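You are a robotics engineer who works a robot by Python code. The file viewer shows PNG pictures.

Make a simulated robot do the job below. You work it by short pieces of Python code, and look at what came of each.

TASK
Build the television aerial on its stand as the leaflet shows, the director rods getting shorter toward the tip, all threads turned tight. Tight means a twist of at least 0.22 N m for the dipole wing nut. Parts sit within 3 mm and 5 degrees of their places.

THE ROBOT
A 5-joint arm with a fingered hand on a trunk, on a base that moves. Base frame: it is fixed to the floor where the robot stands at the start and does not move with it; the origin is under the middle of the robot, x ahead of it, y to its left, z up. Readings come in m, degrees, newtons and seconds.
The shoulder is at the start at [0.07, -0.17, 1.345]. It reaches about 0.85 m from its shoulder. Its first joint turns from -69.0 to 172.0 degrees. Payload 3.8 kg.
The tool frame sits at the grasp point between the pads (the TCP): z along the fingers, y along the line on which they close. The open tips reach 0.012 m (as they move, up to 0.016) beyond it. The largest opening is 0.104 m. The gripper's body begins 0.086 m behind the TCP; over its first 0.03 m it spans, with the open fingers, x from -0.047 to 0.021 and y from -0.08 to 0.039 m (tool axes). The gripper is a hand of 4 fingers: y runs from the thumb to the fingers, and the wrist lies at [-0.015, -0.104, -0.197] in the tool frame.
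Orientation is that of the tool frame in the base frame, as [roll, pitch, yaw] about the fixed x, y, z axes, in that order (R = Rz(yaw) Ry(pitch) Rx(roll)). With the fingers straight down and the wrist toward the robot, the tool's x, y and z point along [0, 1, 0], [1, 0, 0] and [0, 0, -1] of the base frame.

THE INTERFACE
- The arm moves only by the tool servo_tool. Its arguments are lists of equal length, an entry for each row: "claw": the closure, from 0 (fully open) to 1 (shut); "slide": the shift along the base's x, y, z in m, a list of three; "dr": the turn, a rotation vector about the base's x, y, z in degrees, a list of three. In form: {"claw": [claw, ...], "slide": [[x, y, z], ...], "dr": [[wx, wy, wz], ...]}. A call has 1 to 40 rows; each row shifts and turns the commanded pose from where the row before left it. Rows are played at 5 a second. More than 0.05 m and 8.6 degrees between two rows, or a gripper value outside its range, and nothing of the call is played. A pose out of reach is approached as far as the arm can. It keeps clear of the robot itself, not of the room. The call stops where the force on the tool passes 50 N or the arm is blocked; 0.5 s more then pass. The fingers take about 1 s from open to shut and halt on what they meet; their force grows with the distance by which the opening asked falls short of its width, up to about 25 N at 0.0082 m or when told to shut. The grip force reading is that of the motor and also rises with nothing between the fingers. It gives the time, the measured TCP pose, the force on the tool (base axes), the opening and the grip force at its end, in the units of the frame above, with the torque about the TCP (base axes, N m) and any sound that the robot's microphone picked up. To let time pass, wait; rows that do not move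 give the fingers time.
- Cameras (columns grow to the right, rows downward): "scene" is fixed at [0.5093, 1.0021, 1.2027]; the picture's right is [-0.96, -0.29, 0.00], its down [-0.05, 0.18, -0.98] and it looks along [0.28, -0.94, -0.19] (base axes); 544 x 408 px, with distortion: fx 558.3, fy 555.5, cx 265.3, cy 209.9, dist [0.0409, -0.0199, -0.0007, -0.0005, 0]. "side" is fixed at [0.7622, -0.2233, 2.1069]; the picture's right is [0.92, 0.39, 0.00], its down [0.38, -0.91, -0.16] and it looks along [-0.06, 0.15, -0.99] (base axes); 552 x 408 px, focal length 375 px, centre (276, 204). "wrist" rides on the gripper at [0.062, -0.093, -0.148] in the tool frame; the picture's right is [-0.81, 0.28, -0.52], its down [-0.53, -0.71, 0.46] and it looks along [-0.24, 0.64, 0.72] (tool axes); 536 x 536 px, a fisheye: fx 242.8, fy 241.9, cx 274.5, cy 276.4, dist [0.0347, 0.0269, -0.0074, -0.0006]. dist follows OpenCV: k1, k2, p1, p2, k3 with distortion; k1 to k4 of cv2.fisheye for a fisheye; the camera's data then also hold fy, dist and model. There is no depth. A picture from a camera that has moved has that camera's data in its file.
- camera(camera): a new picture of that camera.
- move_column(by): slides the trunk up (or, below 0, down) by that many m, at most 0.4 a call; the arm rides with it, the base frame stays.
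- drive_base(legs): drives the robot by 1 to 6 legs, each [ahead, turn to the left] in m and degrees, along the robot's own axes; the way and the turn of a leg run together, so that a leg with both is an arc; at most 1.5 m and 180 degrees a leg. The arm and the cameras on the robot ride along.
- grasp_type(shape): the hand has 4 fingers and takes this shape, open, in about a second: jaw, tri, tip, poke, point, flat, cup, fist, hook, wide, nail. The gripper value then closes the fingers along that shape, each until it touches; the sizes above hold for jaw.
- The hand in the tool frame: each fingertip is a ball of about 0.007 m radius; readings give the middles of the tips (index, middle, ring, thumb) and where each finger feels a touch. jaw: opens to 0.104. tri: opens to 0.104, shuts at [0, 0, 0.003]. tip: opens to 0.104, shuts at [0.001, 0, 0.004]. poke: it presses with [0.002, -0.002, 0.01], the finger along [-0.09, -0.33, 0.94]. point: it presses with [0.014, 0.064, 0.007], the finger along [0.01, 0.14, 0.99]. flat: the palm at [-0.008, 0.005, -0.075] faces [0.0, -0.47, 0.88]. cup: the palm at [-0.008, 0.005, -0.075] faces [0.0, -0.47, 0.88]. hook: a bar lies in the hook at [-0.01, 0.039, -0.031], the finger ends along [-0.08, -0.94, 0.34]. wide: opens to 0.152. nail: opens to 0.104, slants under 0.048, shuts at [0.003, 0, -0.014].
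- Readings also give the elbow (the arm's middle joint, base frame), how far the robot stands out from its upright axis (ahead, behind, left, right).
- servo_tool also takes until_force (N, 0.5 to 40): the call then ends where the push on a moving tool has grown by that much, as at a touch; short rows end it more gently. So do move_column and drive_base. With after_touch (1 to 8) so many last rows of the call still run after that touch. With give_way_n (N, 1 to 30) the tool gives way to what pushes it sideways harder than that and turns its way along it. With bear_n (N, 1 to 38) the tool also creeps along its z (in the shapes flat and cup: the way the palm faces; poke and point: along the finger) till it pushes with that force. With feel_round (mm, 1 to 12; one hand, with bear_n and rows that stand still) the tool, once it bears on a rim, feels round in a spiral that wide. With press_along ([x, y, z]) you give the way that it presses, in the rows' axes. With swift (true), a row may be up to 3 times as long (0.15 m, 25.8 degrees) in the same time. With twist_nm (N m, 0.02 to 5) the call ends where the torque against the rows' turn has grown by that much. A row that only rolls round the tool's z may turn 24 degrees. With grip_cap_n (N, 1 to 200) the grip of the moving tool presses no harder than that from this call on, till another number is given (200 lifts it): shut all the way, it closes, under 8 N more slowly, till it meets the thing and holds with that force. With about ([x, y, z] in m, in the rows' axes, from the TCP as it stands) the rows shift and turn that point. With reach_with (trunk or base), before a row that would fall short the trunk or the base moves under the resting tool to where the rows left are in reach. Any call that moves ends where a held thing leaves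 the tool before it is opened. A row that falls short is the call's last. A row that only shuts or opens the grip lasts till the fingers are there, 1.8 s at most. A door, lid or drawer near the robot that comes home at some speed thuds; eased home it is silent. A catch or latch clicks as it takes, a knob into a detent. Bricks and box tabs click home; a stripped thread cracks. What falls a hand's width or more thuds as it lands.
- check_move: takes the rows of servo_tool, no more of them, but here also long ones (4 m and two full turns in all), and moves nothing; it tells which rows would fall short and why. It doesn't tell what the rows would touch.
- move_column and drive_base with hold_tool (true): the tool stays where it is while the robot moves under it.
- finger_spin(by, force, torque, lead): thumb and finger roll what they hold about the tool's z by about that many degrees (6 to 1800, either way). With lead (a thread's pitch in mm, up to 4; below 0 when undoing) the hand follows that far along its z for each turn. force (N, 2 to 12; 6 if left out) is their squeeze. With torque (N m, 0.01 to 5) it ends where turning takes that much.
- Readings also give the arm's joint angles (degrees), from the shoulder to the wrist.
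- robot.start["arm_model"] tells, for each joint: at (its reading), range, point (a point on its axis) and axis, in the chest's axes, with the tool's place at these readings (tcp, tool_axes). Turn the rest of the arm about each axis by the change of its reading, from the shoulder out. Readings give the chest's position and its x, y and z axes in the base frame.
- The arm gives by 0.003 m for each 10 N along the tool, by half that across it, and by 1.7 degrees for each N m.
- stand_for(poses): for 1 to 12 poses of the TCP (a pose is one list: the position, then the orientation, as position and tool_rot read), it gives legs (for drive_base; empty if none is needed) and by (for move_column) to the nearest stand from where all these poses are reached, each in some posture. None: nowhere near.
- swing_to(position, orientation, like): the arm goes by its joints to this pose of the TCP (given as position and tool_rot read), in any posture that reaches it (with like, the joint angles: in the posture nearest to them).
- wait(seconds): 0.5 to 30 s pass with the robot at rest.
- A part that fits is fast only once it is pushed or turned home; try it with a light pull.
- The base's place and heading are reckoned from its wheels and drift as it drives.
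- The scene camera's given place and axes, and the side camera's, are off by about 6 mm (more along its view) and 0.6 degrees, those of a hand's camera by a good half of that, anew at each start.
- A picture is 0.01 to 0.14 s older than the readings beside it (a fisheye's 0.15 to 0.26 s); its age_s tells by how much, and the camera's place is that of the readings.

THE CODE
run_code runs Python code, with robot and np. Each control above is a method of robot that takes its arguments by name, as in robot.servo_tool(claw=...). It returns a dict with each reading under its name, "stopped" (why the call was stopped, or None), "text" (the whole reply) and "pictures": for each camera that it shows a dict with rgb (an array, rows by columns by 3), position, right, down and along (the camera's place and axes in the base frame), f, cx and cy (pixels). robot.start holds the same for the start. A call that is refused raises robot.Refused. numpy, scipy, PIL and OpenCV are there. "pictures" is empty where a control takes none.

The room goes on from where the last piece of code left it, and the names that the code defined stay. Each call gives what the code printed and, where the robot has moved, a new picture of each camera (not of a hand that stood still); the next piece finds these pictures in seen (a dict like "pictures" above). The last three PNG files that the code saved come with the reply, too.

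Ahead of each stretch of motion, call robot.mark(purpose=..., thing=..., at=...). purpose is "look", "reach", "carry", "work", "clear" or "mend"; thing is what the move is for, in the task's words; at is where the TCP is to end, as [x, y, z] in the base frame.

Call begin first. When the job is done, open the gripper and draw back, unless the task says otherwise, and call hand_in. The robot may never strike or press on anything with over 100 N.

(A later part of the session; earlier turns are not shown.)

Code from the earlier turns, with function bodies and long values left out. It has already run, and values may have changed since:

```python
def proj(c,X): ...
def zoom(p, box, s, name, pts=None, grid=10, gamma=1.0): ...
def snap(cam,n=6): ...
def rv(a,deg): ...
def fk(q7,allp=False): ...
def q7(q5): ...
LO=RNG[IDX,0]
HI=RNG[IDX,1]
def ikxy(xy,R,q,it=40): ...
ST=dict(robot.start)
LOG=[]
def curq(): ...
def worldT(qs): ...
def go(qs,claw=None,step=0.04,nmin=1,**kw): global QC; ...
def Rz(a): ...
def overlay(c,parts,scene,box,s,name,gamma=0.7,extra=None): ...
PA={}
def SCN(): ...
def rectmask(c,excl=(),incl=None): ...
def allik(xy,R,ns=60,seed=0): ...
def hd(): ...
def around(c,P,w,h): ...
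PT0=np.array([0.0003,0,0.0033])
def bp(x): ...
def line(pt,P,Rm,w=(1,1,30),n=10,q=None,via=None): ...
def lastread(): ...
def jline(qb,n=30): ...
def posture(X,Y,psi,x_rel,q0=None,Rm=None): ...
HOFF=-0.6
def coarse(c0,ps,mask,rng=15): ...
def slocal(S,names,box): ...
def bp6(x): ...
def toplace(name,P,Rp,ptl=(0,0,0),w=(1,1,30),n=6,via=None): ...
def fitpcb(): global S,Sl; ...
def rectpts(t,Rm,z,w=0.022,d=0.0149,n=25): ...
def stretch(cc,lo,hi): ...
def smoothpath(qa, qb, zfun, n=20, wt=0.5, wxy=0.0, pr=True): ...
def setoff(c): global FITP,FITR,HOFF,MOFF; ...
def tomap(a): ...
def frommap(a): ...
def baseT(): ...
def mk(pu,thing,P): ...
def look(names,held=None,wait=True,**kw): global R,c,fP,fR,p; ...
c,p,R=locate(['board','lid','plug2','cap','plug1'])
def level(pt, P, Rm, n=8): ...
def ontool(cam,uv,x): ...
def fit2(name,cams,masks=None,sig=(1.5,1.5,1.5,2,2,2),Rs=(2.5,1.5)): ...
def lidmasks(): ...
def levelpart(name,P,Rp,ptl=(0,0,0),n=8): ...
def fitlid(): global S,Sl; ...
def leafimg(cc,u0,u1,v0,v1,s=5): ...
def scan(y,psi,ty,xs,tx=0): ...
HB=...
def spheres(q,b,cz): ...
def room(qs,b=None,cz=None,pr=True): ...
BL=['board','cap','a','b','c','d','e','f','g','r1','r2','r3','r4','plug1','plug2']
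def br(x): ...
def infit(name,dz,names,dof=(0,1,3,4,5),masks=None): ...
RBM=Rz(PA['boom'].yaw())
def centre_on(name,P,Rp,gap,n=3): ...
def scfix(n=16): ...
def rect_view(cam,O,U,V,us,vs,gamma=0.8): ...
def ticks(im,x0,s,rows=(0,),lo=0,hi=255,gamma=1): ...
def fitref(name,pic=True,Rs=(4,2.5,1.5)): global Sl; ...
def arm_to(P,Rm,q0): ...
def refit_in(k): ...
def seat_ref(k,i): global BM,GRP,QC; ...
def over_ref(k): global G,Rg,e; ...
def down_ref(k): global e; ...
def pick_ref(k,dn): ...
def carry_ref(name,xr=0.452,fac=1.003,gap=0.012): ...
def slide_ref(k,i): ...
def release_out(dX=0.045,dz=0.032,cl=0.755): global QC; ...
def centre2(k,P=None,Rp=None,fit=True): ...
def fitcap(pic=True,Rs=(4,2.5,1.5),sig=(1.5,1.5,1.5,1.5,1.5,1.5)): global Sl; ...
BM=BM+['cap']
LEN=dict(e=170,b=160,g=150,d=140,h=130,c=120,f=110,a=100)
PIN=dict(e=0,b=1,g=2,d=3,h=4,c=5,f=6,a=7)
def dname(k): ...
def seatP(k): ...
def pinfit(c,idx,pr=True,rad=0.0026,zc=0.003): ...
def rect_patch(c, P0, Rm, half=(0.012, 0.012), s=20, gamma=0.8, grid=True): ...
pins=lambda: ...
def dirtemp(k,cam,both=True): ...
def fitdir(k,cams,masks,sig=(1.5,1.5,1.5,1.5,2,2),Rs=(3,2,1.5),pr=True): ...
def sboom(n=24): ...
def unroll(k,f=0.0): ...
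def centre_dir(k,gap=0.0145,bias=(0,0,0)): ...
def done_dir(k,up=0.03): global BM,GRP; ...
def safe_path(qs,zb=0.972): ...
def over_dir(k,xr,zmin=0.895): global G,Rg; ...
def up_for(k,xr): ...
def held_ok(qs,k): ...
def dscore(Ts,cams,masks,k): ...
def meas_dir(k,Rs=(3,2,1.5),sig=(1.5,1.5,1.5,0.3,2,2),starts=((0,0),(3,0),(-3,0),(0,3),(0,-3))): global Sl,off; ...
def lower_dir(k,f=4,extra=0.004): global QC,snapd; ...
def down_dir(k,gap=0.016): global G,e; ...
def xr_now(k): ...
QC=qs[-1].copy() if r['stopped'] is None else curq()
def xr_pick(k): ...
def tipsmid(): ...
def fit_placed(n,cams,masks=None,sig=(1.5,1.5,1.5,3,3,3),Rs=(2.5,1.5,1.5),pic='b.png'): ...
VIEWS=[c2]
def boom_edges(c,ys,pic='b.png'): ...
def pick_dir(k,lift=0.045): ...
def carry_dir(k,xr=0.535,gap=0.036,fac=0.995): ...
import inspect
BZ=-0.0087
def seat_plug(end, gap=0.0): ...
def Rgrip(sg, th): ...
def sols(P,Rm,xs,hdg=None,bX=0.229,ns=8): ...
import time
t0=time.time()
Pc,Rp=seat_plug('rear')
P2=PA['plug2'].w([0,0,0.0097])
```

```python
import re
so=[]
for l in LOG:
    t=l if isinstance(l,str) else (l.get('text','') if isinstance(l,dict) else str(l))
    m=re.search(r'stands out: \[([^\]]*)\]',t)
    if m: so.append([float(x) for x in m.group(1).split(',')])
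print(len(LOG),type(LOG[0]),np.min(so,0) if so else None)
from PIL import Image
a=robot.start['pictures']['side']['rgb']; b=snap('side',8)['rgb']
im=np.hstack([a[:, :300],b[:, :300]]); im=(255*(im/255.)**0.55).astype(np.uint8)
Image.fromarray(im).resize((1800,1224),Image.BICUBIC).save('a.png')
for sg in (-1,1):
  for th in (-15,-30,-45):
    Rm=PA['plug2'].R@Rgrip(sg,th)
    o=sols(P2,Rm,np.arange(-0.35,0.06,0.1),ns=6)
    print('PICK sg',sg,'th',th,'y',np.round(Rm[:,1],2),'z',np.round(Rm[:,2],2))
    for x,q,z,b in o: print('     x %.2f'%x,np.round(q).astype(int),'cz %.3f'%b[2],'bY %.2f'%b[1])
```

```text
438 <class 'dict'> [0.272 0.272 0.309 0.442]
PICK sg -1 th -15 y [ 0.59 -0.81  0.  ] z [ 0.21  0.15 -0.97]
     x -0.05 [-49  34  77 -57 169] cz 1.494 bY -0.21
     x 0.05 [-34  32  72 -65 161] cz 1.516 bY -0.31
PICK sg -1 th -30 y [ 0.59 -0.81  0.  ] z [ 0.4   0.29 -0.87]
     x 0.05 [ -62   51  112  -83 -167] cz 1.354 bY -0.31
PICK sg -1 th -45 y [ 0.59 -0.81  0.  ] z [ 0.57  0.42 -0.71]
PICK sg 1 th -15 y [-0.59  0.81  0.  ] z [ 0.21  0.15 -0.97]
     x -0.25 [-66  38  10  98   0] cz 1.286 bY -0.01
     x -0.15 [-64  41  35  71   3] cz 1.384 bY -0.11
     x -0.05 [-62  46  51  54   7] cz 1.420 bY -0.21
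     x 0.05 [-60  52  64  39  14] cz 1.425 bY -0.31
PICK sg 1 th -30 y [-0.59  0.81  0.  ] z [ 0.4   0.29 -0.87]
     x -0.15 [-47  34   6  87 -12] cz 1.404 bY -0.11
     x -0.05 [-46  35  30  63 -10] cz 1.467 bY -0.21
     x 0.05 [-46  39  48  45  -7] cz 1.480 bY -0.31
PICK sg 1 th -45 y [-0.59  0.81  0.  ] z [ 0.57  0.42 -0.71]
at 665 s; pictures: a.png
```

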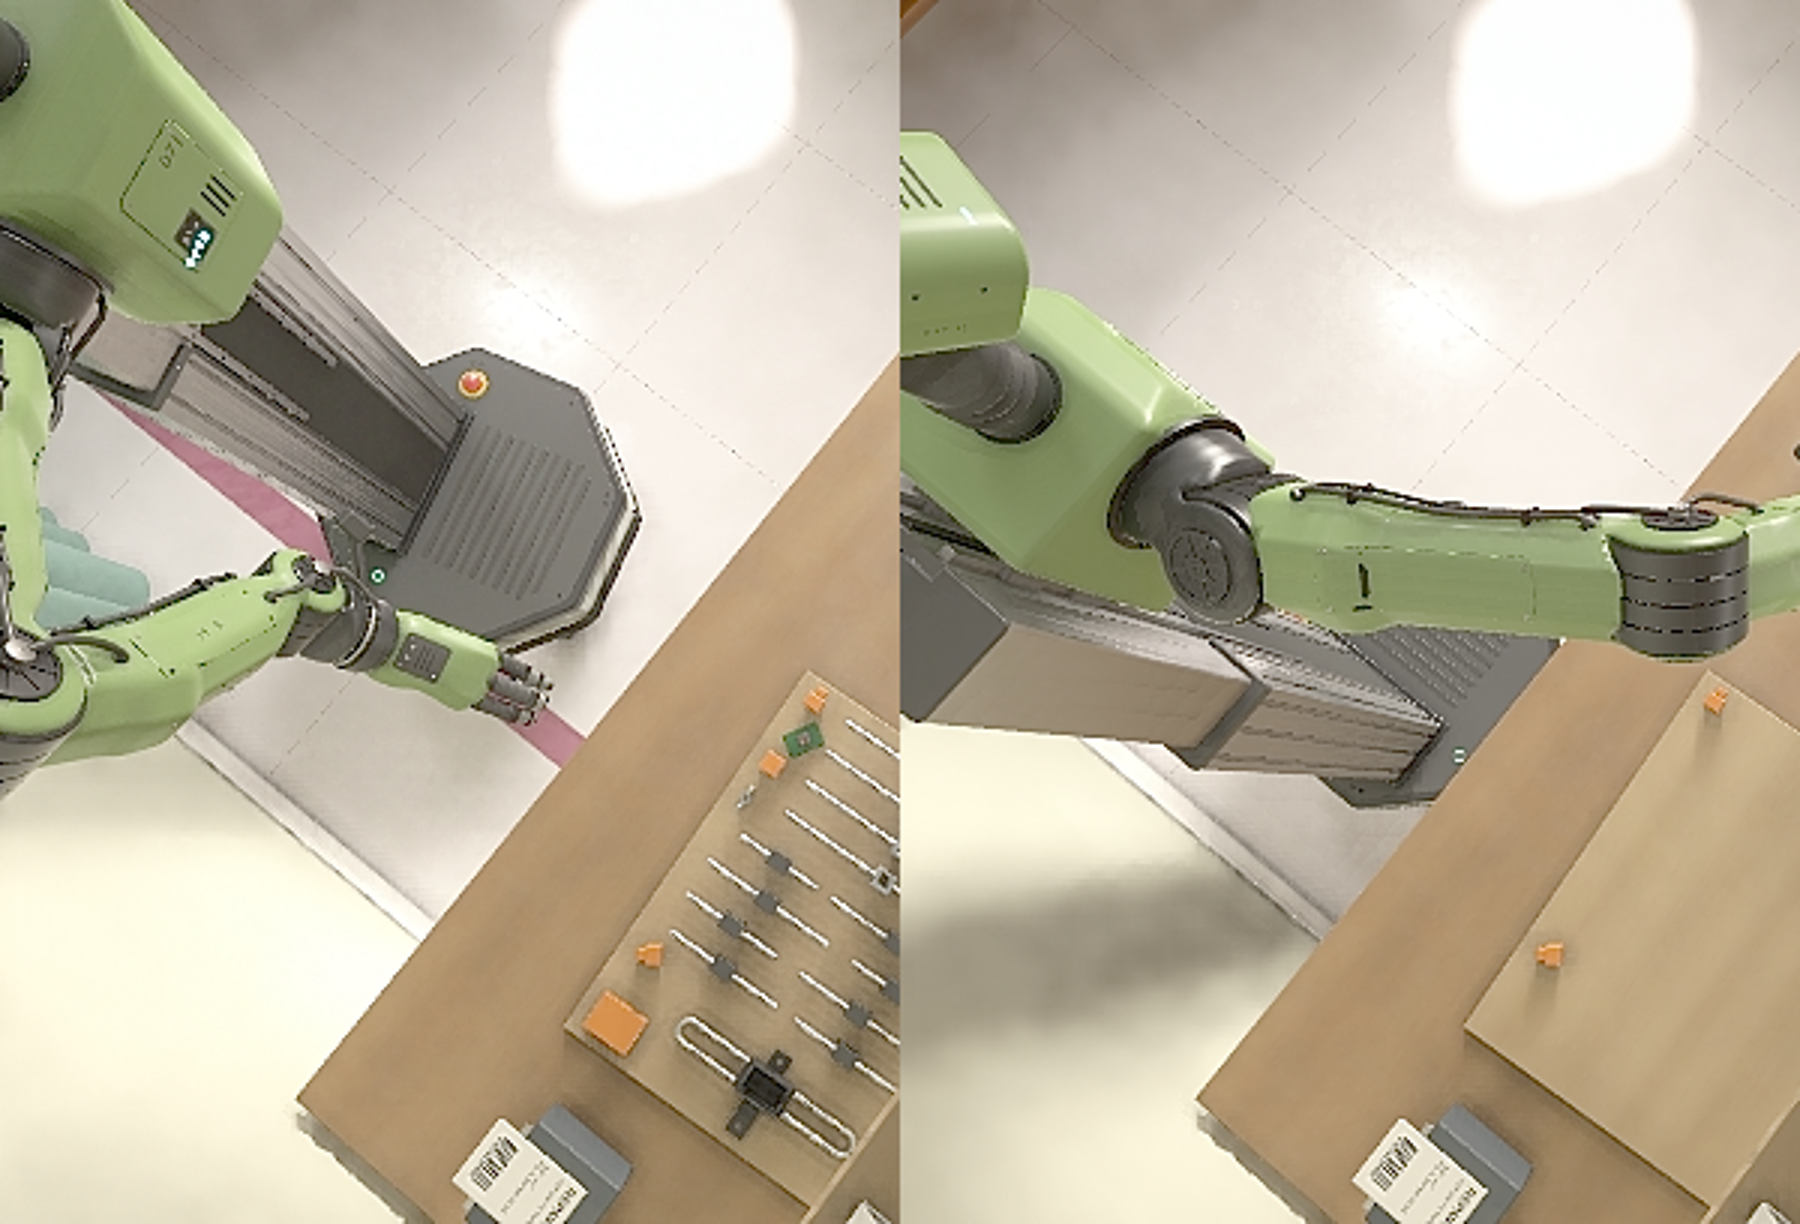

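```python
print(baseT(),hd())
def show(P,Rm,xs,ns=6):
    for x,q,z,b in sols(P,Rm,xs,ns=ns):
        if 0.9<b[2]<1.56: print('     x %.2f'%x,np.round(q).astype(int),'cz %.3f'%b[2],'bY %.2f'%b[1],{k_:round(float(v),3) for k_,v in room(q,b,b[2],pr=False).items()})
for th in (-12,-15,-18):
    print('pick2',th); show(P2,PA['plug2'].R@Rgrip(1,th),[-0.1,-0.05])
Pt,Rt=seat_plug('tip')
for th in (-12,-15,-18):
    print('tip',th); show(Pt,Rt@Rgrip(1,th),[0.2,0.25,0.3,0.33,0.36,0.39,0.42])
P1=PA['plug1'].w([0,0,0.0097])
for th in (25,30,35):
    print('pick1',th); show(P1,PA['plug1'].R@Rgrip(1,th),[0.0,0.1,0.2,0.25,0.3,0.35])
for th in (25,30,35):
    print('rear',th); show(Pc,Rp@rv([0,1,0],90)@Rgrip(1,th),[-0.05,0,0.05,0.1])
```

```text
[ 0.229  -0.1647  1.2708] 89.92835159885982
pick2 -12
     x -0.05 [-65  48  54  53  11] cz 1.410 bY -0.21 {'shelf': 0.207, 'leaf': 0.481, 'wall': 0.203, 'back': 0.322}
pick2 -15
     x -0.10 [-63  43  44  62   5] cz 1.407 bY -0.16 {'shelf': 0.226, 'leaf': 0.483, 'wall': 0.199, 'back': 0.331}
     x -0.05 [-62  46  51  54   7] cz 1.420 bY -0.21 {'shelf': 0.216, 'leaf': 0.483, 'wall': 0.199, 'back': 0.331}
pick2 -18
     x -0.10 [-61  41  41  63   2] cz 1.417 bY -0.16 {'shelf': 0.235, 'leaf': 0.485, 'wall': 0.193, 'back': 0.339}
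     x -0.05 [-60  44  49  54   4] cz 1.431 bY -0.21 {'shelf': 0.225, 'leaf': 0.485, 'wall': 0.193, 'back': 0.339}
tip -12
     x 0.20 [-24  36  90 -83 101] cz 1.532 bY 0.03 {'shelf': 0.273, 'leaf': 0.201, 'wall': 0.582, 'back': 0.392}
     x 0.25 [-16  36  89 -88  96] cz 1.510 bY -0.02 {'shelf': 0.283, 'leaf': 0.201, 'wall': 0.567, 'back': 0.392}
     x 0.30 [ -9  36  90 -95  91] cz 1.475 bY -0.07 {'shelf': 0.295, 'leaf': 0.201, 'wall': 0.554, 'back': 0.392}
     x 0.33 [  -4   37   90 -100   88] cz 1.446 bY -0.10 {'shelf': 0.305, 'leaf': 0.201, 'wall': 0.528, 'back': 0.392}
     x 0.36 [   2   37   91 -105   85] cz 1.408 bY -0.13 {'shelf': 0.318, 'leaf': 0.201, 'wall': 0.498, 'back': 0.392}
     x 0.39 [   9   39   94 -113   80] cz 1.353 bY -0.16 {'shelf': 0.318, 'leaf': 0.201, 'wall': 0.468, 'back': 0.392}
tip -15
     x 0.20 [-22  36  89 -85  98] cz 1.530 bY 0.03 {'shelf': 0.277, 'leaf': 0.201, 'wall': 0.59, 'back': 0.392}
     x 0.25 [-15  36  89 -91  93] cz 1.504 bY -0.02 {'shelf': 0.286, 'leaf': 0.201, 'wall': 0.575, 'back': 0.392}
     x 0.30 [ -7  36  89 -99  89] cz 1.465 bY -0.07 {'shelf': 0.298, 'leaf': 0.201, 'wall': 0.558, 'back': 0.392}
     x 0.33 [  -2   37   91 -104   85] cz 1.432 bY -0.10 {'shelf': 0.309, 'leaf': 0.201, 'wall': 0.528, 'back': 0.392}
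     x 0.36 [   4   38   92 -110   82] cz 1.388 bY -0.13 {'shelf': 0.318, 'leaf': 0.201, 'wall': 0.498, 'back': 0.392}
tip -18
     x 0.20 [-20  36  88 -88  95] cz 1.526 bY 0.03 {'shelf': 0.28, 'leaf': 0.2, 'wall': 0.598, 'back': 0.392}
     x 0.25 [-13  36  88 -95  90] cz 1.497 bY -0.02 {'shelf': 0.289, 'leaf': 0.2, 'wall': 0.583, 'back': 0.392}
     x 0.30 [  -5   37   90 -103   86] cz 1.452 bY -0.07 {'shelf': 0.302, 'leaf': 0.2, 'wall': 0.558, 'back': 0.392}
     x 0.33 [   0   37   91 -108   82] cz 1.415 bY -0.10 {'shelf': 0.314, 'leaf': 0.2, 'wall': 0.528, 'back': 0.392}
pick1 25
     x 0.35 [-32  54 109 -65 130] cz 1.315 bY -0.29 {'shelf': 0.266, 'leaf': 0.239, 'wall': 0.261, 'back': 0.391}
pick1 30
     x 0.35 [-43  70 117 -65 151] cz 1.269 bY -0.29 {'shelf': 0.211, 'leaf': 0.24, 'wall': 0.284, 'back': 0.39}
pick1 35
rear 25
     x -0.05 [-62  48 112 -92 -26] cz 1.391 bY 0.77 {'shelf': 0.227, 'leaf': 0.201, 'wall': 1.213, 'back': 0.404}
     x 0.00 [-52  46 110 -96 -34] cz 1.398 bY 0.72 {'shelf': 0.245, 'leaf': 0.201, 'wall': 1.181, 'back': 0.404}
     x 0.05 [ -43   45  109 -101  -40] cz 1.394 bY 0.67 {'shelf': 0.262, 'leaf': 0.201, 'wall': 1.156, 'back': 0.404}
     x 0.10 [ -35   44  108 -107  -46] cz 1.380 bY 0.62 {'shelf': 0.28, 'leaf': 0.201, 'wall': 1.135, 'back': 0.404}
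rear 30
     x -0.05 [-54  43 103 -91 -30] cz 1.424 bY 0.77 {'shelf': 0.25, 'leaf': 0.201, 'wall': 1.215, 'back': 0.404}
     x 0.00 [-46  42 102 -96 -36] cz 1.425 bY 0.72 {'shelf': 0.262, 'leaf': 0.201, 'wall': 1.189, 'back': 0.404}
     x 0.05 [ -38   41  102 -101  -41] cz 1.416 bY 0.67 {'shelf': 0.275, 'leaf': 0.201, 'wall': 1.166, 'back': 0.404}
     x 0.10 [ -30   41  102 -107  -46] cz 1.398 bY 0.62 {'shelf': 0.29, 'leaf': 0.201, 'wall': 1.147, 'back': 0.404}
rear 35
     x -0.05 [-47  38  94 -89 -32] cz 1.456 bY 0.77 {'shelf': 0.268, 'leaf': 0.2, 'wall': 1.226, 'back': 0.404}
     x 0.00 [-40  38  94 -94 -37] cz 1.452 bY 0.72 {'shelf': 0.276, 'leaf': 0.2, 'wall': 1.202, 'back': 0.404}
     x 0.05 [ -33   38   94 -100  -41] cz 1.440 bY 0.67 {'shelf': 0.285, 'leaf': 0.2, 'wall': 1.18, 'back': 0.404}
     x 0.10 [ -26   39   95 -106  -45] cz 1.417 bY 0.62 {'shelf': 0.297, 'leaf': 0.2, 'wall': 1.161, 'back': 0.404}
at 665 s; pictures: none, as the robot has not moved
```

```python
for th in (22,25,28,31):
    print('pick1',th); show(P1,PA['plug1'].R@Rgrip(1,th),[0.28,0.30,0.32,0.34,0.36,0.375],ns=10)
# finer hand model for clearance against the aerial (tool frame, m)
def handsph(g=0.0193):
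    a=g/2+0.007; S=[]
    for t in np.linspace(0,1,5):
        S.append([0.0007+0.004*t,a+0.027*t,0.004-0.036*t,0.007+0.003*t])     # index
        S.append([0.0,-a-0.009*t,0.003-0.045*t,0.007+0.004*t])              # thumb
    S+=[[0.008,0.042,-0.055,0.013],[0.008,0.035,-0.08,0.016],[0,-0.03,-0.065,0.016],[-0.011,0.028,-0.04,0.011],[-0.028,0.026,-0.045,0.011],[-0.008,-0.003,-0.058,0.008],[-0.025,-0.004,-0.066,0.008],[-0.03,0.03,-0.075,0.017]]
    return np.vstack([S,HB[4:8]])
def sdist(S,names):
    out={}
    for n in names:
        P_=PA[n]; L=(S[:,:3]-P_.t)@P_.R; d=np.full(len(S),9.)
        for b in P_.boxes:
            lo,hi=np.array(b)[::2],np.array(b)[1::2]; d=np.minimum(d,np.linalg.norm(np.maximum(0,np.maximum(lo-L,L-hi)),axis=1))
        rods=[np.array(r_) for r_ in P_.rods]
        if len(n)==1: rods=[np.array([-0.08,0,0.0225,0.08,0,0.0225,0.003])]
        for r_ in rods:
            a_,b_=r_[:3],r_[3:6]; t=np.clip((L-a_)@(b_-a_)/((b_-a_)@(b_-a_)),0,1); d=np.minimum(d,np.linalg.norm(L-a_-t[:,None]*(b_-a_),axis=1)-r_[6])
        i=np.argmin(d-S[:,3]); out[n]=(round(float((d-S[:,3])[i]*1000),1),int(i))
    return out
def hand_at(Ptcp,Rm): S=handsph(); S[:,:3]=Ptcp+S[:,:3]@Rm.T; return S
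for th in (-13,-15,-18):
    Rm=Rt@Rgrip(1,th); print(th,sdist(hand_at(Pt-Rm@PT0,Rm),['a','f','boom','stand']))
for th in (20,25,30):
    Rm=Rp@rv([0,1,0],90)@Rgrip(1,th); print(th,sdist(hand_at(Pc-Rm@PT0,Rm),['r1','r2','r3','r4','boom','stand']))
```

```text
pick1 22
     x 0.30 [-45  64 115 -65 143] cz 1.311 bY -0.24 {'shelf': 0.211, 'leaf': 0.238, 'wall': 0.306, 'back': 0.392}
     x 0.32 [-37  56 111 -65 132] cz 1.325 bY -0.26 {'shelf': 0.246, 'leaf': 0.238, 'wall': 0.281, 'back': 0.392}
     x 0.34 [-31  51 107 -65 126] cz 1.333 bY -0.28 {'shelf': 0.271, 'leaf': 0.238, 'wall': 0.268, 'back': 0.392}
     x 0.36 [-26  48 104 -66 120] cz 1.337 bY -0.30 {'shelf': 0.292, 'leaf': 0.238, 'wall': 0.26, 'back': 0.392}
     x 0.38 [-22  46 102 -66 117] cz 1.338 bY -0.32 {'shelf': 0.305, 'leaf': 0.238, 'wall': 0.255, 'back': 0.392}
pick1 25
     x 0.32 [-44  65 116 -65 145] cz 1.297 bY -0.26 {'shelf': 0.213, 'leaf': 0.239, 'wall': 0.295, 'back': 0.391}
     x 0.34 [-35  57 111 -65 134] cz 1.311 bY -0.28 {'shelf': 0.251, 'leaf': 0.239, 'wall': 0.269, 'back': 0.391}
     x 0.36 [-29  52 108 -65 127] cz 1.319 bY -0.30 {'shelf': 0.278, 'leaf': 0.239, 'wall': 0.255, 'back': 0.391}
     x 0.38 [-25  49 105 -65 123] cz 1.322 bY -0.32 {'shelf': 0.294, 'leaf': 0.239, 'wall': 0.249, 'back': 0.391}
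pick1 28
     x 0.34 [-42  67 116 -65 147] cz 1.282 bY -0.28 {'shelf': 0.217, 'leaf': 0.239, 'wall': 0.283, 'back': 0.391}
     x 0.36 [-33  58 112 -64 135] cz 1.297 bY -0.30 {'shelf': 0.258, 'leaf': 0.239, 'wall': 0.256, 'back': 0.391}
     x 0.38 [-29  54 109 -64 129] cz 1.303 bY -0.32 {'shelf': 0.28, 'leaf': 0.239, 'wall': 0.246, 'back': 0.391}
pick1 31
     x 0.36 [-40  68 116 -64 149] cz 1.267 bY -0.30 {'shelf': 0.223, 'leaf': 0.24, 'wall': 0.271, 'back': 0.391}
     x 0.38 [-33  60 113 -64 139] cz 1.279 bY -0.32 {'shelf': 0.258, 'leaf': 0.24, 'wall': 0.248, 'back': 0.391}
-13 {'a': (2.5, 6), 'f': (39.1, 7), 'boom': (3.4, 0), 'stand': (156.9, 0)}
-15 {'a': (1.6, 6), 'f': (37.5, 10), 'boom': (3.3, 3), 'stand': (156.9, 0)}
-18 {'a': (0.2, 6), 'f': (34.5, 10), 'boom': (3.0, 3), 'stand': (157.0, 0)}
20 {'r1': (12.4, 1), 'r2': (17.7, 21), 'r3': (11.7, 21), 'r4': (38.1, 21), 'boom': (3.5, 0), 'stand': (141.5, 8)}
25 {'r1': (12.4, 1), 'r2': (26.2, 21), 'r3': (20.3, 21), 'r4': (44.5, 21), 'boom': (3.5, 0), 'stand': (144.3, 8)}
30 {'r1': (12.4, 1), 'r2': (29.8, 1), 'r3': (30.3, 21), 'r4': (52.2, 21), 'boom': (3.4, 0), 'stand': (146.8, 6)}
at 665 s; pictures: none, as the robot has not moved
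```

```python
for th in (-6,-9,-12):
  for ro in (-10,-5,0,5,10):
    for yw in (0,-4):
        Rm=PA['plug2'].R@Rz(yw)@rv([0,1,0],ro+1e-9)@Rgrip(1,th); s=''
        for x in (-0.1,-0.03,0.04):
            y=-(P2[0]-0.229); q,z=ikxy([x,y],Rz(-hd())@Rm,np.array([-63,45,48,58,7.]),it=80)
            s+='  x %.2f %s cz %.3f'%(x,np.round(q).astype(int),P2[2]-z) if q is not None else '  none'
        print(th,ro,yw,s)
```

```text
-6 -10 0   x -0.10 [-67  48  39  80  15] cz 1.343  x -0.03 [-65  52  48  69  19] cz 1.369  x 0.04 [-62  56  56  60  24] cz 1.380
-6 -10 -4   x -0.10 [-64  46  37  80  17] cz 1.355  x -0.03 [-62  49  47  68  21] cz 1.381  x 0.04 [-60  53  55  58  25] cz 1.391
-6 -5 0   x -0.10 [-69  49  45  71  15] cz 1.361  x -0.03 [-67  53  54  60  19] cz 1.382  x 0.04 [-64  57  61  52  24] cz 1.389
-6 -5 -4   x -0.10 [-67  47  43  70  17] cz 1.372  x -0.03 [-65  51  52  59  21] cz 1.393  x 0.04 [-62  55  60  50  25] cz 1.399
-6 0 0   x -0.10 [-71  49  51  61  14] cz 1.376  x -0.03 [-69  54  59  52  19] cz 1.393  x 0.04 [-66  59  66  43  24] cz 1.397
-6 0 -4   x -0.10 [-69  48  49  61  16] cz 1.386  x -0.03 [-67  52  58  50  21] cz 1.402  x 0.04 [-65  57  66  42  26] cz 1.405
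-6 5 0   x -0.10 [-73  50  56  52  14] cz 1.389  x -0.03 [-71  55  64  43  19] cz 1.401  x 0.04 [-69  61  71  35  25] cz 1.402
-6 5 -4   x -0.10 [-71  49  55  51  17] cz 1.398  x -0.03 [-69  53  64  42  21] cz 1.409  x 0.04 [-67  59  71  34  27] cz 1.408
-6 10 0   x -0.10 [-74  51  62  43  14] cz 1.398  x -0.03 [-73  57  70  34  20] cz 1.407  x 0.04 [-71  63  76  27  27] cz 1.404
-6 10 -4   x -0.10 [-73  50  61  42  17] cz 1.406  x -0.03 [-71  55  69  33  22] cz 1.413  x 0.04 [-70  62  76  26  29] cz 1.409
-9 -10 0   x -0.10 [-65  46  37  80  13] cz 1.353  x -0.03 [-63  50  47  69  16] cz 1.379  x 0.04 [-60  53  55  59  20] cz 1.390
-9 -10 -4   x -0.10 [-62  44  34  80  14] cz 1.365  x -0.03 [-60  47  45  68  18] cz 1.392  x 0.04 [-58  51  54  57  22] cz 1.402
-9 -5 0   x -0.10 [-67  47  43  71  12] cz 1.371  x -0.03 [-65  50  53  60  16] cz 1.392  x 0.04 [-63  55  61  50  20] cz 1.399
-9 -5 -4   x -0.10 [-64  45  41  70  14] cz 1.383  x -0.03 [-62  48  51  59  17] cz 1.404  x 0.04 [-61  53  59  49  22] cz 1.410
-9 0 0   x -0.10 [-69  47  49  61  11] cz 1.387  x -0.03 [-67  51  58  51  16] cz 1.403  x 0.04 [-65  56  66  42  21] cz 1.406
-9 0 -4   x -0.10 [-66  46  47  60  13] cz 1.398  x -0.03 [-65  50  57  50  17] cz 1.413  x 0.04 [-63  54  65  40  22] cz 1.415
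-9 5 0   x -0.10 [-70  48  55  52  11] cz 1.399  x -0.03 [-69  53  63  42  16] cz 1.411  x 0.04 [-67  58  71  34  21] cz 1.411
-9 5 -4   x -0.10 [-68  46  53  51  13] cz 1.409  x -0.03 [-67  51  62  41  18] cz 1.420  x 0.04 [-65  57  70  32  23] cz 1.418
-9 10 0   x -0.10 [-72  49  60  43  11] cz 1.409  x -0.03 [-70  54  69  33  16] cz 1.416  x 0.04 [-69  60  76  25  23] cz 1.412
-9 10 -4   x -0.10 [-70  48  59  42  13] cz 1.417  x -0.03 [-69  53  68  32  18] cz 1.423  x 0.04 [-68  59  75  24  25] cz 1.418
-12 -10 0   x -0.10 [-62  45  34  80  10] cz 1.362  x -0.03 [-60  48  45  68  13] cz 1.389  x 0.04 [-58  51  54  58  17] cz 1.400
-12 -10 -4   x -0.10 [-59  43  31  80  12] cz 1.375  x -0.03 [-58  45  43  67  15] cz 1.402  x 0.04 [-56  49  52  57  18] cz 1.412
-12 -5 0   x -0.10 [-64  45  41  71   9] cz 1.381  x -0.03 [-63  48  51  59  13] cz 1.402  x 0.04 [-61  52  59  50  17] cz 1.409
-12 -5 -4   x -0.10 [-62  43  38  70  11] cz 1.393  x -0.03 [-60  46  49  58  14] cz 1.414  x 0.04 [-58  50  58  48  18] cz 1.420
-12 0 0   x -0.10 [-66  45  47  61   8] cz 1.397  x -0.03 [-64  49  56  51  12] cz 1.413  x 0.04 [-63  54  65  41  17] cz 1.416
-12 0 -4   x -0.10 [-64  44  45  60  10] cz 1.409  x -0.03 [-62  47  55  49  14] cz 1.424  x 0.04 [-61  52  64  40  19] cz 1.426
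-12 5 0   x -0.10 [-68  46  53  52   7] cz 1.410  x -0.03 [-66  50  62  42  12] cz 1.421  x 0.04 [-65  56  70  33  17] cz 1.420
-12 5 -4   x -0.10 [-65  44  51  51  10] cz 1.420  x -0.03 [-64  49  61  40  14] cz 1.431  x 0.04 [-63  54  69  31  19] cz 1.428
-12 10 0   x -0.10 [-69  47  58  43   7] cz 1.420  x -0.03 [-68  52  67  33  12] cz 1.426  x 0.04 [-67  58  75  24  18] cz 1.421
-12 10 -4   x -0.10 [-67  45  57  42   9] cz 1.429  x -0.03 [-66  50  66  31  14] cz 1.434  x 0.04 [-65  56  75  23  20] cz 1.428
at 665 s; pictures: none, as the robot has not moved
```

```python
TH2=-14
def plugG(n,gy=-0.0015,gz=0.0100): return PA[n].w([0,gy,gz])
G=plugG('plug2'); Rg=PA['plug2'].R@Rgrip(1,TH2); q0=[-63,43,44,62,5]
qp,z,xy=arm_to(G-Rg@PT0,Rg,q0); print(np.round(qp,1),z,xy)
up=G[2]+0.045-(ST['chest position'][2]+z+0.005); print('up',up,ST['trunk travel left (down, up)'])
cz=ST['chest position'][2]+up
z0=fk(q7(QC))[0][2]
qs=smoothpath(QC,qp,lambda t:z0+(z-z0)*t-0.002,wt=0.2,wxy=0.05); m=room(qs,cz=cz); print(np.round(worldT(qs)[::2]+[0,0,up],3))
assert m['shelf']>0.03
done_dir('h',up); lastread()
```

```text
[-64.3  44.   45.   61.6   6. ] -0.5579730274408181 [-0.0991 -0.5246]
up 0.17297302744081822 [-0.726, 0.214]
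z [-0.319 -0.328 -0.338 -0.349 -0.361 -0.375 -0.389 -0.403 -0.417 -0.428
 -0.439 -0.449 -0.458 -0.468 -0.48  -0.492 -0.507 -0.522 -0.536 -0.549
 -0.558]
x [ 0.54  0.51  0.49  0.47  0.44  0.41  0.38  0.35  0.32  0.29  0.26  0.24
  0.21  0.18  0.16  0.13  0.09  0.05  0.   -0.05 -0.1 ]
y [-0.5  -0.51 -0.51 -0.52 -0.52 -0.53 -0.53 -0.54 -0.54 -0.55 -0.55 -0.56
 -0.56 -0.56 -0.57 -0.57 -0.57 -0.56 -0.55 -0.54 -0.52]
lean [ 0.  2.  4.  6.  7.  8.  9. 10. 10. 10. 10. 10. 10. 10. 11. 11. 12. 12.
 12. 13. 14.]
room {'shelf': 0.063, 'leaf': 0.213, 'wall': 0.201, 'back': 0.224}
[[ 0.691  0.394  1.125]
 [ 0.705  0.351  1.106]
 [ 0.718  0.302  1.083]
 [ 0.732  0.246  1.055]
 [ 0.748  0.185  1.027]
 [ 0.763  0.127  1.005]
 [ 0.776  0.074  0.986]
 [ 0.786  0.021  0.964]
 [ 0.79  -0.045  0.937]
 [ 0.784 -0.131  0.908]
 [ 0.765 -0.237  0.886]]
t 666.5 stop: None | T [0.6906 0.3936 0.951 ] rot [-179.9, -0.2, 164.7] F [0.3, 0.5, -0.5] tq [-0.02, -0.01, 0.0] gap 0.0217 gf 0.0
tips [[0.0006, 0.016, 0.0023], [-0.0081, -0.0038, -0.0548], [-0.0248, -0.0057, -0.0629], [0.0016, -0.017, 0.0029]] touch [None, None, None, [0.001, -0.0294, -0.0028]]
t 669.0 stop: None | T [0.6908 0.3937 1.1239] rot [-179.9, -0.2, 164.7] F [0.0, -0.4, 0.5] tq [0.01, 0.01, -0.02] gap 0.0199 gf 0.1
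shift px (post top, stand plate, boom tip, box) [[0.06, -0.0], [-0.09, 0.05], [0.35, 0.14], [0.25, 0.19]]
F [ 0.1 -0.4  0.5] tips [[0.0007, 0.018, 0.0042], [-0.0092, -0.0041, -0.047], [-0.0252, -0.0072, -0.0545], [0.0003, -0.0182, 0.0033]] touch None gap 0.0199 gf 0.1 []
at 669 s; pictures: scene, wrist, side
```

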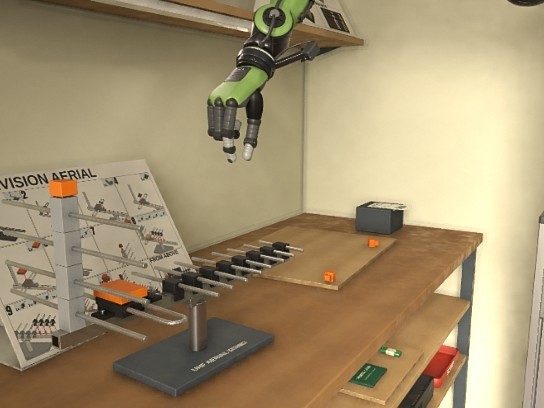

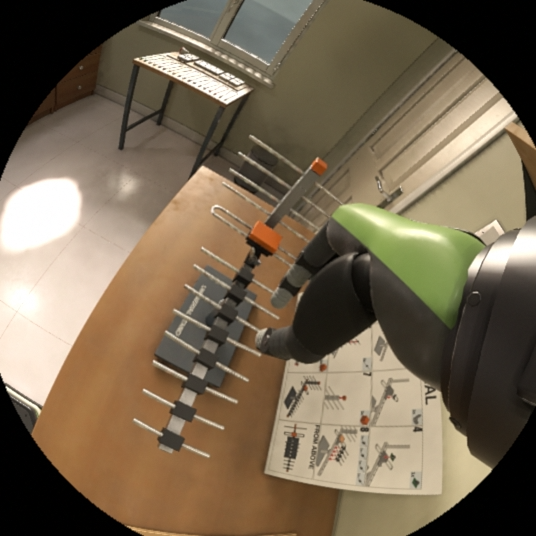

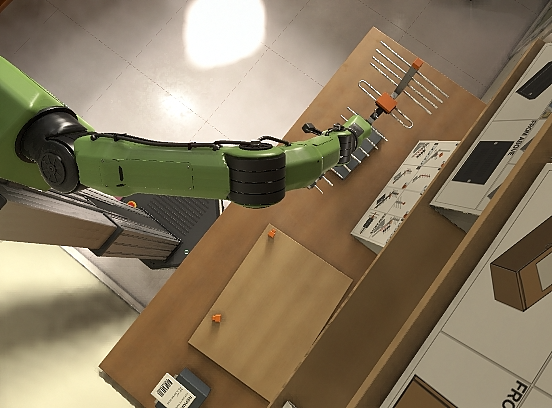

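```python
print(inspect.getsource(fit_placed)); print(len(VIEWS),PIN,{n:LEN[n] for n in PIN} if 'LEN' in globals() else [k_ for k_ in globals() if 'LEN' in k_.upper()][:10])
look(BM,wait=False); cTOP=c; Sl=sboom()
zoom(c,(120,120,360,470),4,'a.png',gamma=0.8)
zoom(Sl,(0,170,320,400),5,'b.png',gamma=0.8)
```

```text
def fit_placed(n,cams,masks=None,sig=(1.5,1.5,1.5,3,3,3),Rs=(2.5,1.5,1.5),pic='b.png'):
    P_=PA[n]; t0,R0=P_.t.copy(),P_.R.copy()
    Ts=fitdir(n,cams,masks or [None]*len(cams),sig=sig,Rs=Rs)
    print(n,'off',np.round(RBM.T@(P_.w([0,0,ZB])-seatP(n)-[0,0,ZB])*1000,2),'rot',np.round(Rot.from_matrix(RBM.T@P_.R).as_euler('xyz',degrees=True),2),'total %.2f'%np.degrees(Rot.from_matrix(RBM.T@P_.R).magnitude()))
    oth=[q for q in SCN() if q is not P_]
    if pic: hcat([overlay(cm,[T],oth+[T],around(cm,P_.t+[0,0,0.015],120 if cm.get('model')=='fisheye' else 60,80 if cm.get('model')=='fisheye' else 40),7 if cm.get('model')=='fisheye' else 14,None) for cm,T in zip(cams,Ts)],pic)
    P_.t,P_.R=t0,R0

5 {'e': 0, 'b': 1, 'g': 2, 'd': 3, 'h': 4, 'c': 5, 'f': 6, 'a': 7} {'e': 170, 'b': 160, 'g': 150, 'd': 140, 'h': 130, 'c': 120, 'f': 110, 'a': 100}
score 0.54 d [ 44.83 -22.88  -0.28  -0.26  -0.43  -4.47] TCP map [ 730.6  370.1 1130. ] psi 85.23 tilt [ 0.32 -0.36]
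at 669 s; pictures: a.png, b.png
```

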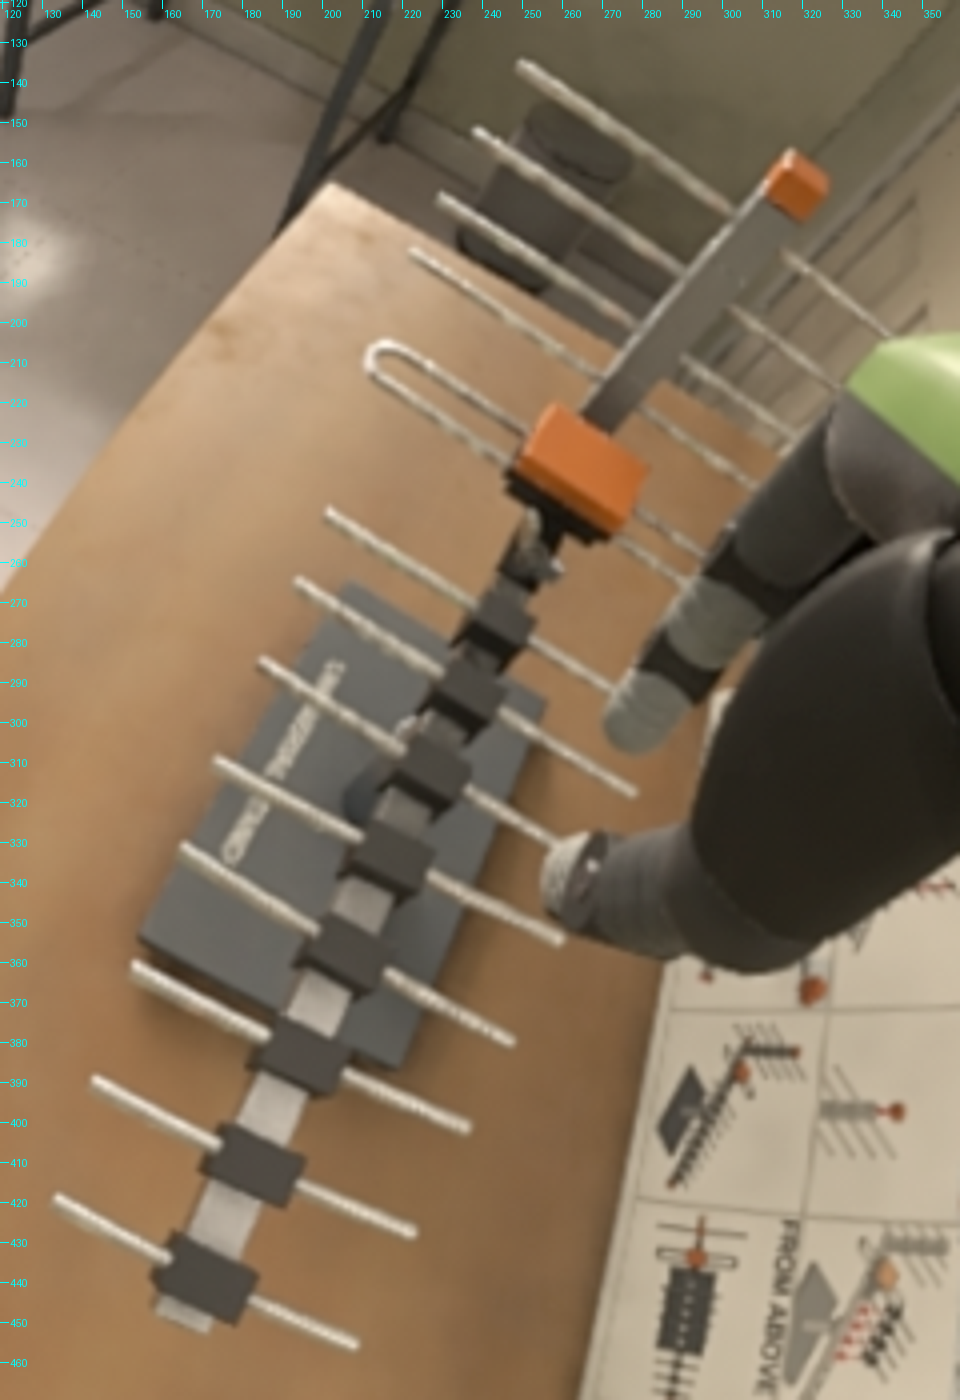

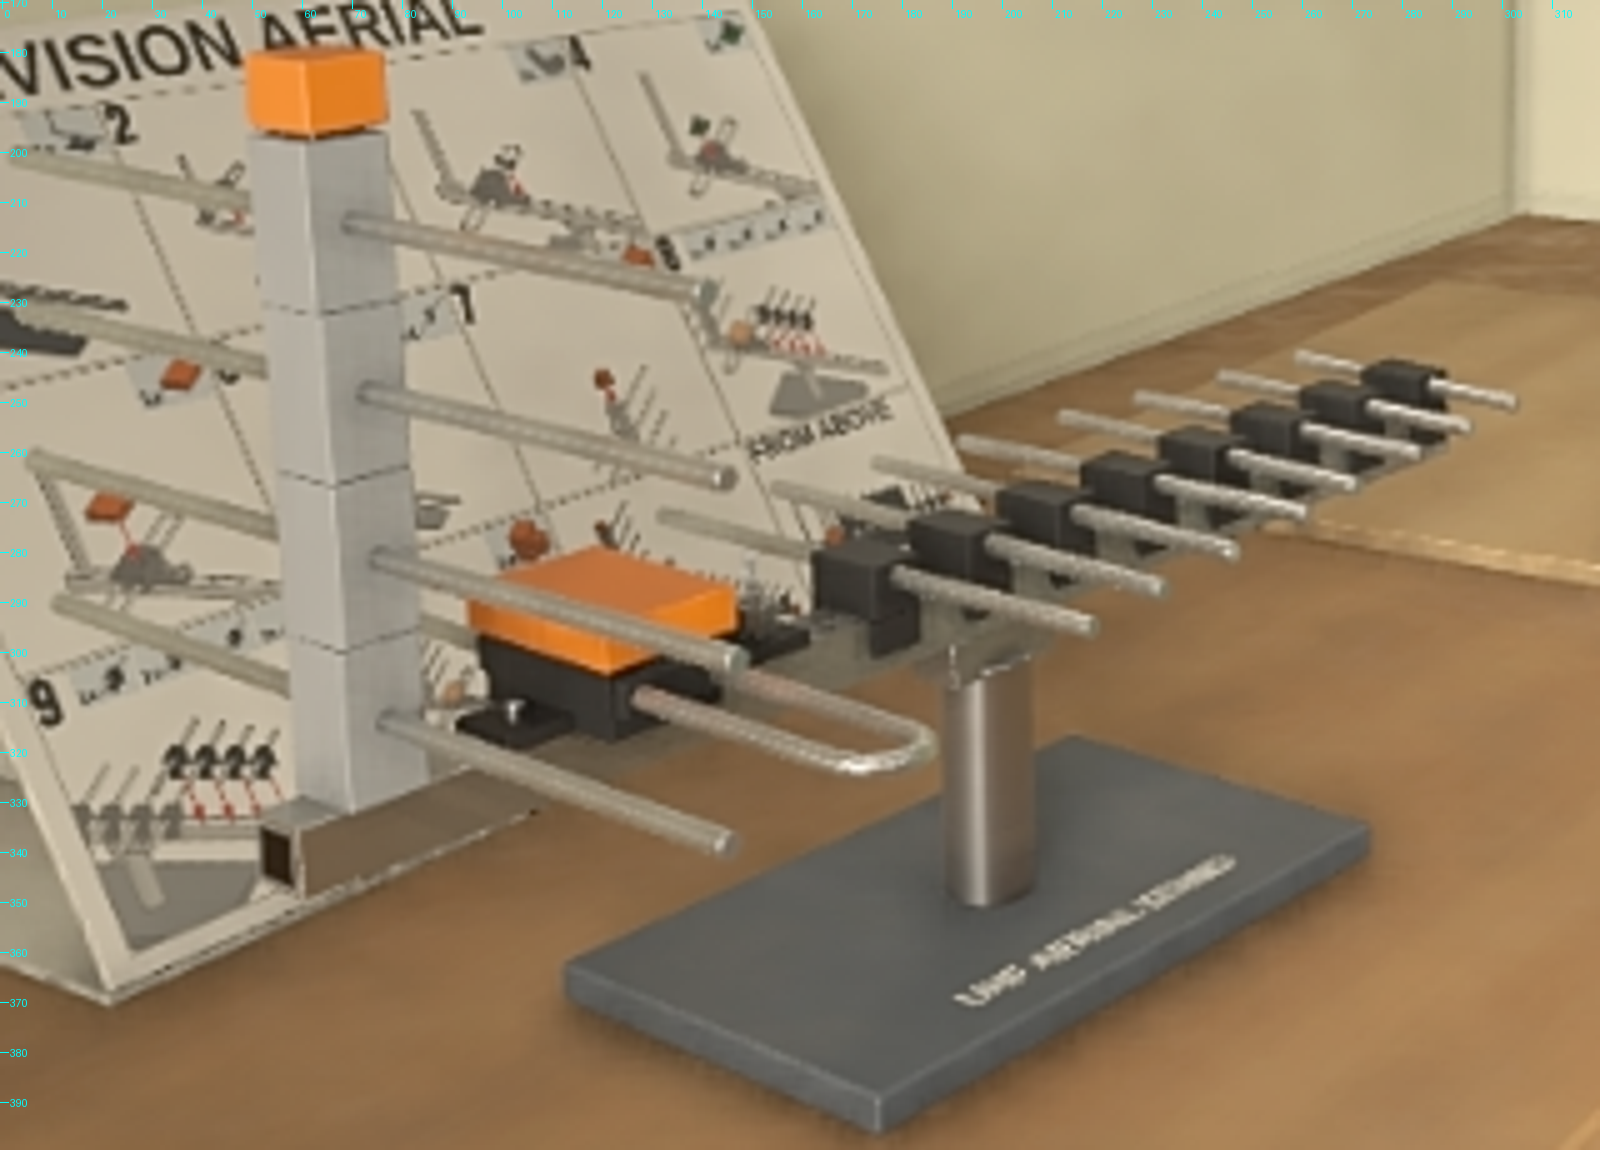

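```python
mw=rectmask(cTOP,excl=[[(250,325),(268,285),(330,200),(400,200),(400,380),(250,365)]])
for n in 'ebgdhcfa': fit_placed(n,[cTOP,Sl],[mw,None],sig=(1,1,1,3,3,4),pic=None)
B=PA['boom']
pts=[proj(Sl,B.w([x,0.0665,z]))[0] for x,z in ((-0.00886,0),(0.00886,0),(0.00886,-0.0177),(-0.00886,-0.0177))]
pin=[proj(Sl,B.w([x,0.0665,z-0.00886]))[0] for x in (-0.0063,0.0063) for z in (-0.0063,0.0063)]
zoom(Sl,(44,322,72,356),30,'a.png',pts=np.array(pts+pin),gamma=0.7)
```

```text
fit [ 0.31 -0.66  0.74  1.12  0.57  0.54] [('n', 166, 'med 0.35'), ('n', 206, 'med 0.24')]
e off [ 0.26 -0.48  1.24] rot [1.07 0.65 0.55] total 1.37
fit [ 0.55 -0.73  0.64  0.45  0.62 -1.17] [('n', 171, 'med 0.30'), ('n', 181, 'med 0.29')]
b off [ 0.51 -0.62  1.14] rot [ 0.39  0.66 -1.17] total 1.40
fit [ 0.86 -0.73  0.71  0.77  0.58 -1.5 ] [('n', 175, 'med 0.27'), ('n', 176, 'med 0.17')]
g off [ 0.82 -0.56  1.21] rot [ 0.72  0.65 -1.5 ] total 1.79
fit [ 0.5  -0.96  0.9  -0.33  0.41  1.59] [('n', 187, 'med 0.22'), ('n', 167, 'med 0.27')]
d off [ 0.51 -0.97  1.4 ] rot [-0.35  0.39  1.59] total 1.68
fit [ 0.52 -1.01  0.82 -0.5   0.17 -3.23] [('n', 182, 'med 0.24'), ('n', 143, 'med 0.22')]
h off [ 0.58 -1.04  1.32] rot [-0.52  0.12 -3.23] total 3.28
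fit [ 0.56 -1.05  0.86 -1.39  0.22  0.22] [('n', 175, 'med 0.29'), ('n', 135, 'med 0.35')]
c off [ 0.62 -1.21  1.36] rot [-1.4   0.11  0.22] total 1.42
fit [ 0.59 -1.57  0.49 -0.34  0.08 -1.17] [('n', 167, 'med 0.21'), ('n', 128, 'med 0.29')]
f off [ 0.7  -1.57  0.99] rot [-0.34  0.05 -1.17] total 1.22
fit [ 0.58 -2.01  0.25 -1.02  0.5   0.08] [('n', 157, 'med 0.15'), ('n', 109, 'med 0.30')]
a off [ 0.67 -2.11  0.76] rot [-1.08  0.36 -3.33] total 3.51
at 669 s; pictures: a.png
```

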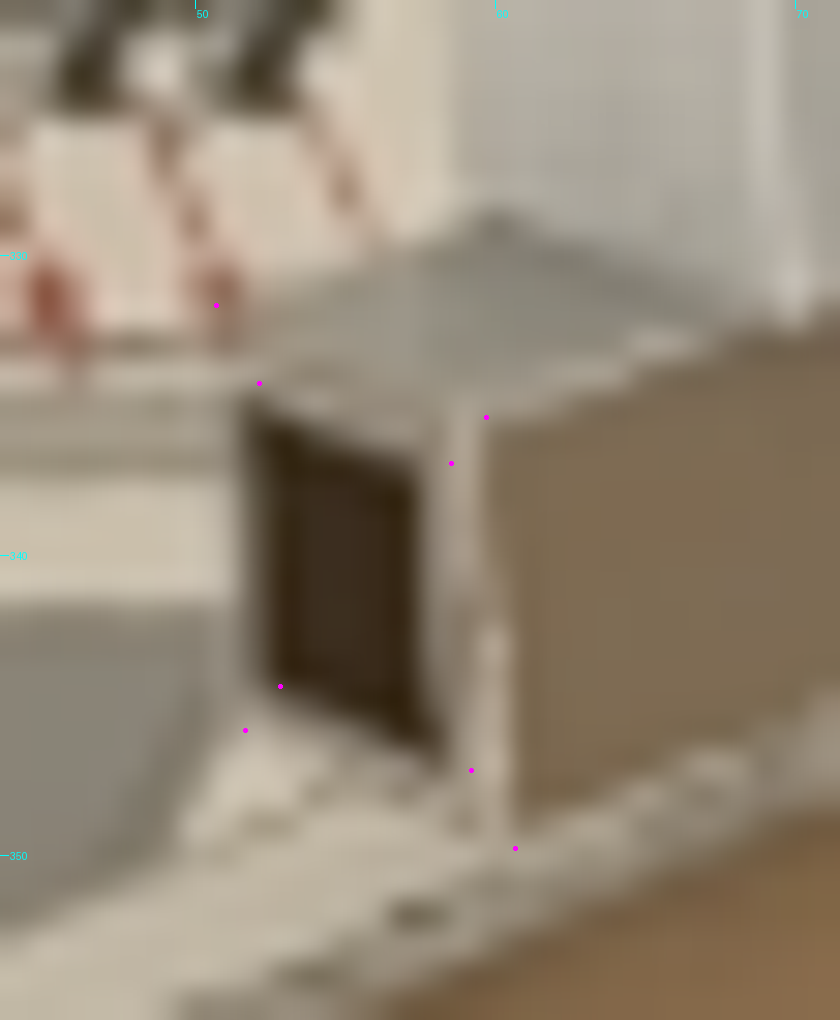

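```python
mk('reach','boom end plug',G)
QC=curq() if np.abs(curq()-QC).max()>0.5 else QC
z0=fk(q7(QC))[0][2]; qs=smoothpath(QC,qp,lambda t:z0+(z-z0)*t-0.002,wt=0.2,wxy=0.05,pr=False); m=room(qs); assert m['shelf']>0.03 and safe_path(qs)
r=go(qs,claw=0.72,step=0.035); assert r['stopped'] is None
print(BL); look(BL); lastread()
overlay(c,[PA[n] for n in BL],SCN(),around(c,G,160,160),6,'a.png')
```

```text
room {'shelf': 0.063, 'leaf': 0.214, 'wall': 0.201, 'back': 0.224}
centred by [ 0.1 -0.2 -0. ]
t 673.8 stop: None | T [ 0.7638 -0.2373  0.8851] rot [-179.9, 14.4, -154.7] F [-0.2, 0.6, 0.7] tq [0.0, -0.02, -0.02] gap 0.0267 gf 0.0
joints off plan [ 0.5286 -0.5256 -0.3755 -0.2054 -0.3651]
['board', 'plug1', 'plug2']
score 0.81 d [ -8.28 -22.36  -1.64   0.12  -0.53  -4.71] TCP map [ 751.3 -262.5  889. ] psi 125.76 tilt [12.28  8.35]
F [0.4 0.1 0. ] tips [[0.0003, 0.0206, 0.0038], [-0.0092, -0.0041, -0.047], [-0.0252, -0.0072, -0.0545], [0.0006, -0.0237, 0.0024]] touch None gap 0.0267 gf 0.1 []
at 674 s; pictures: scene, wrist, side, a.png
```

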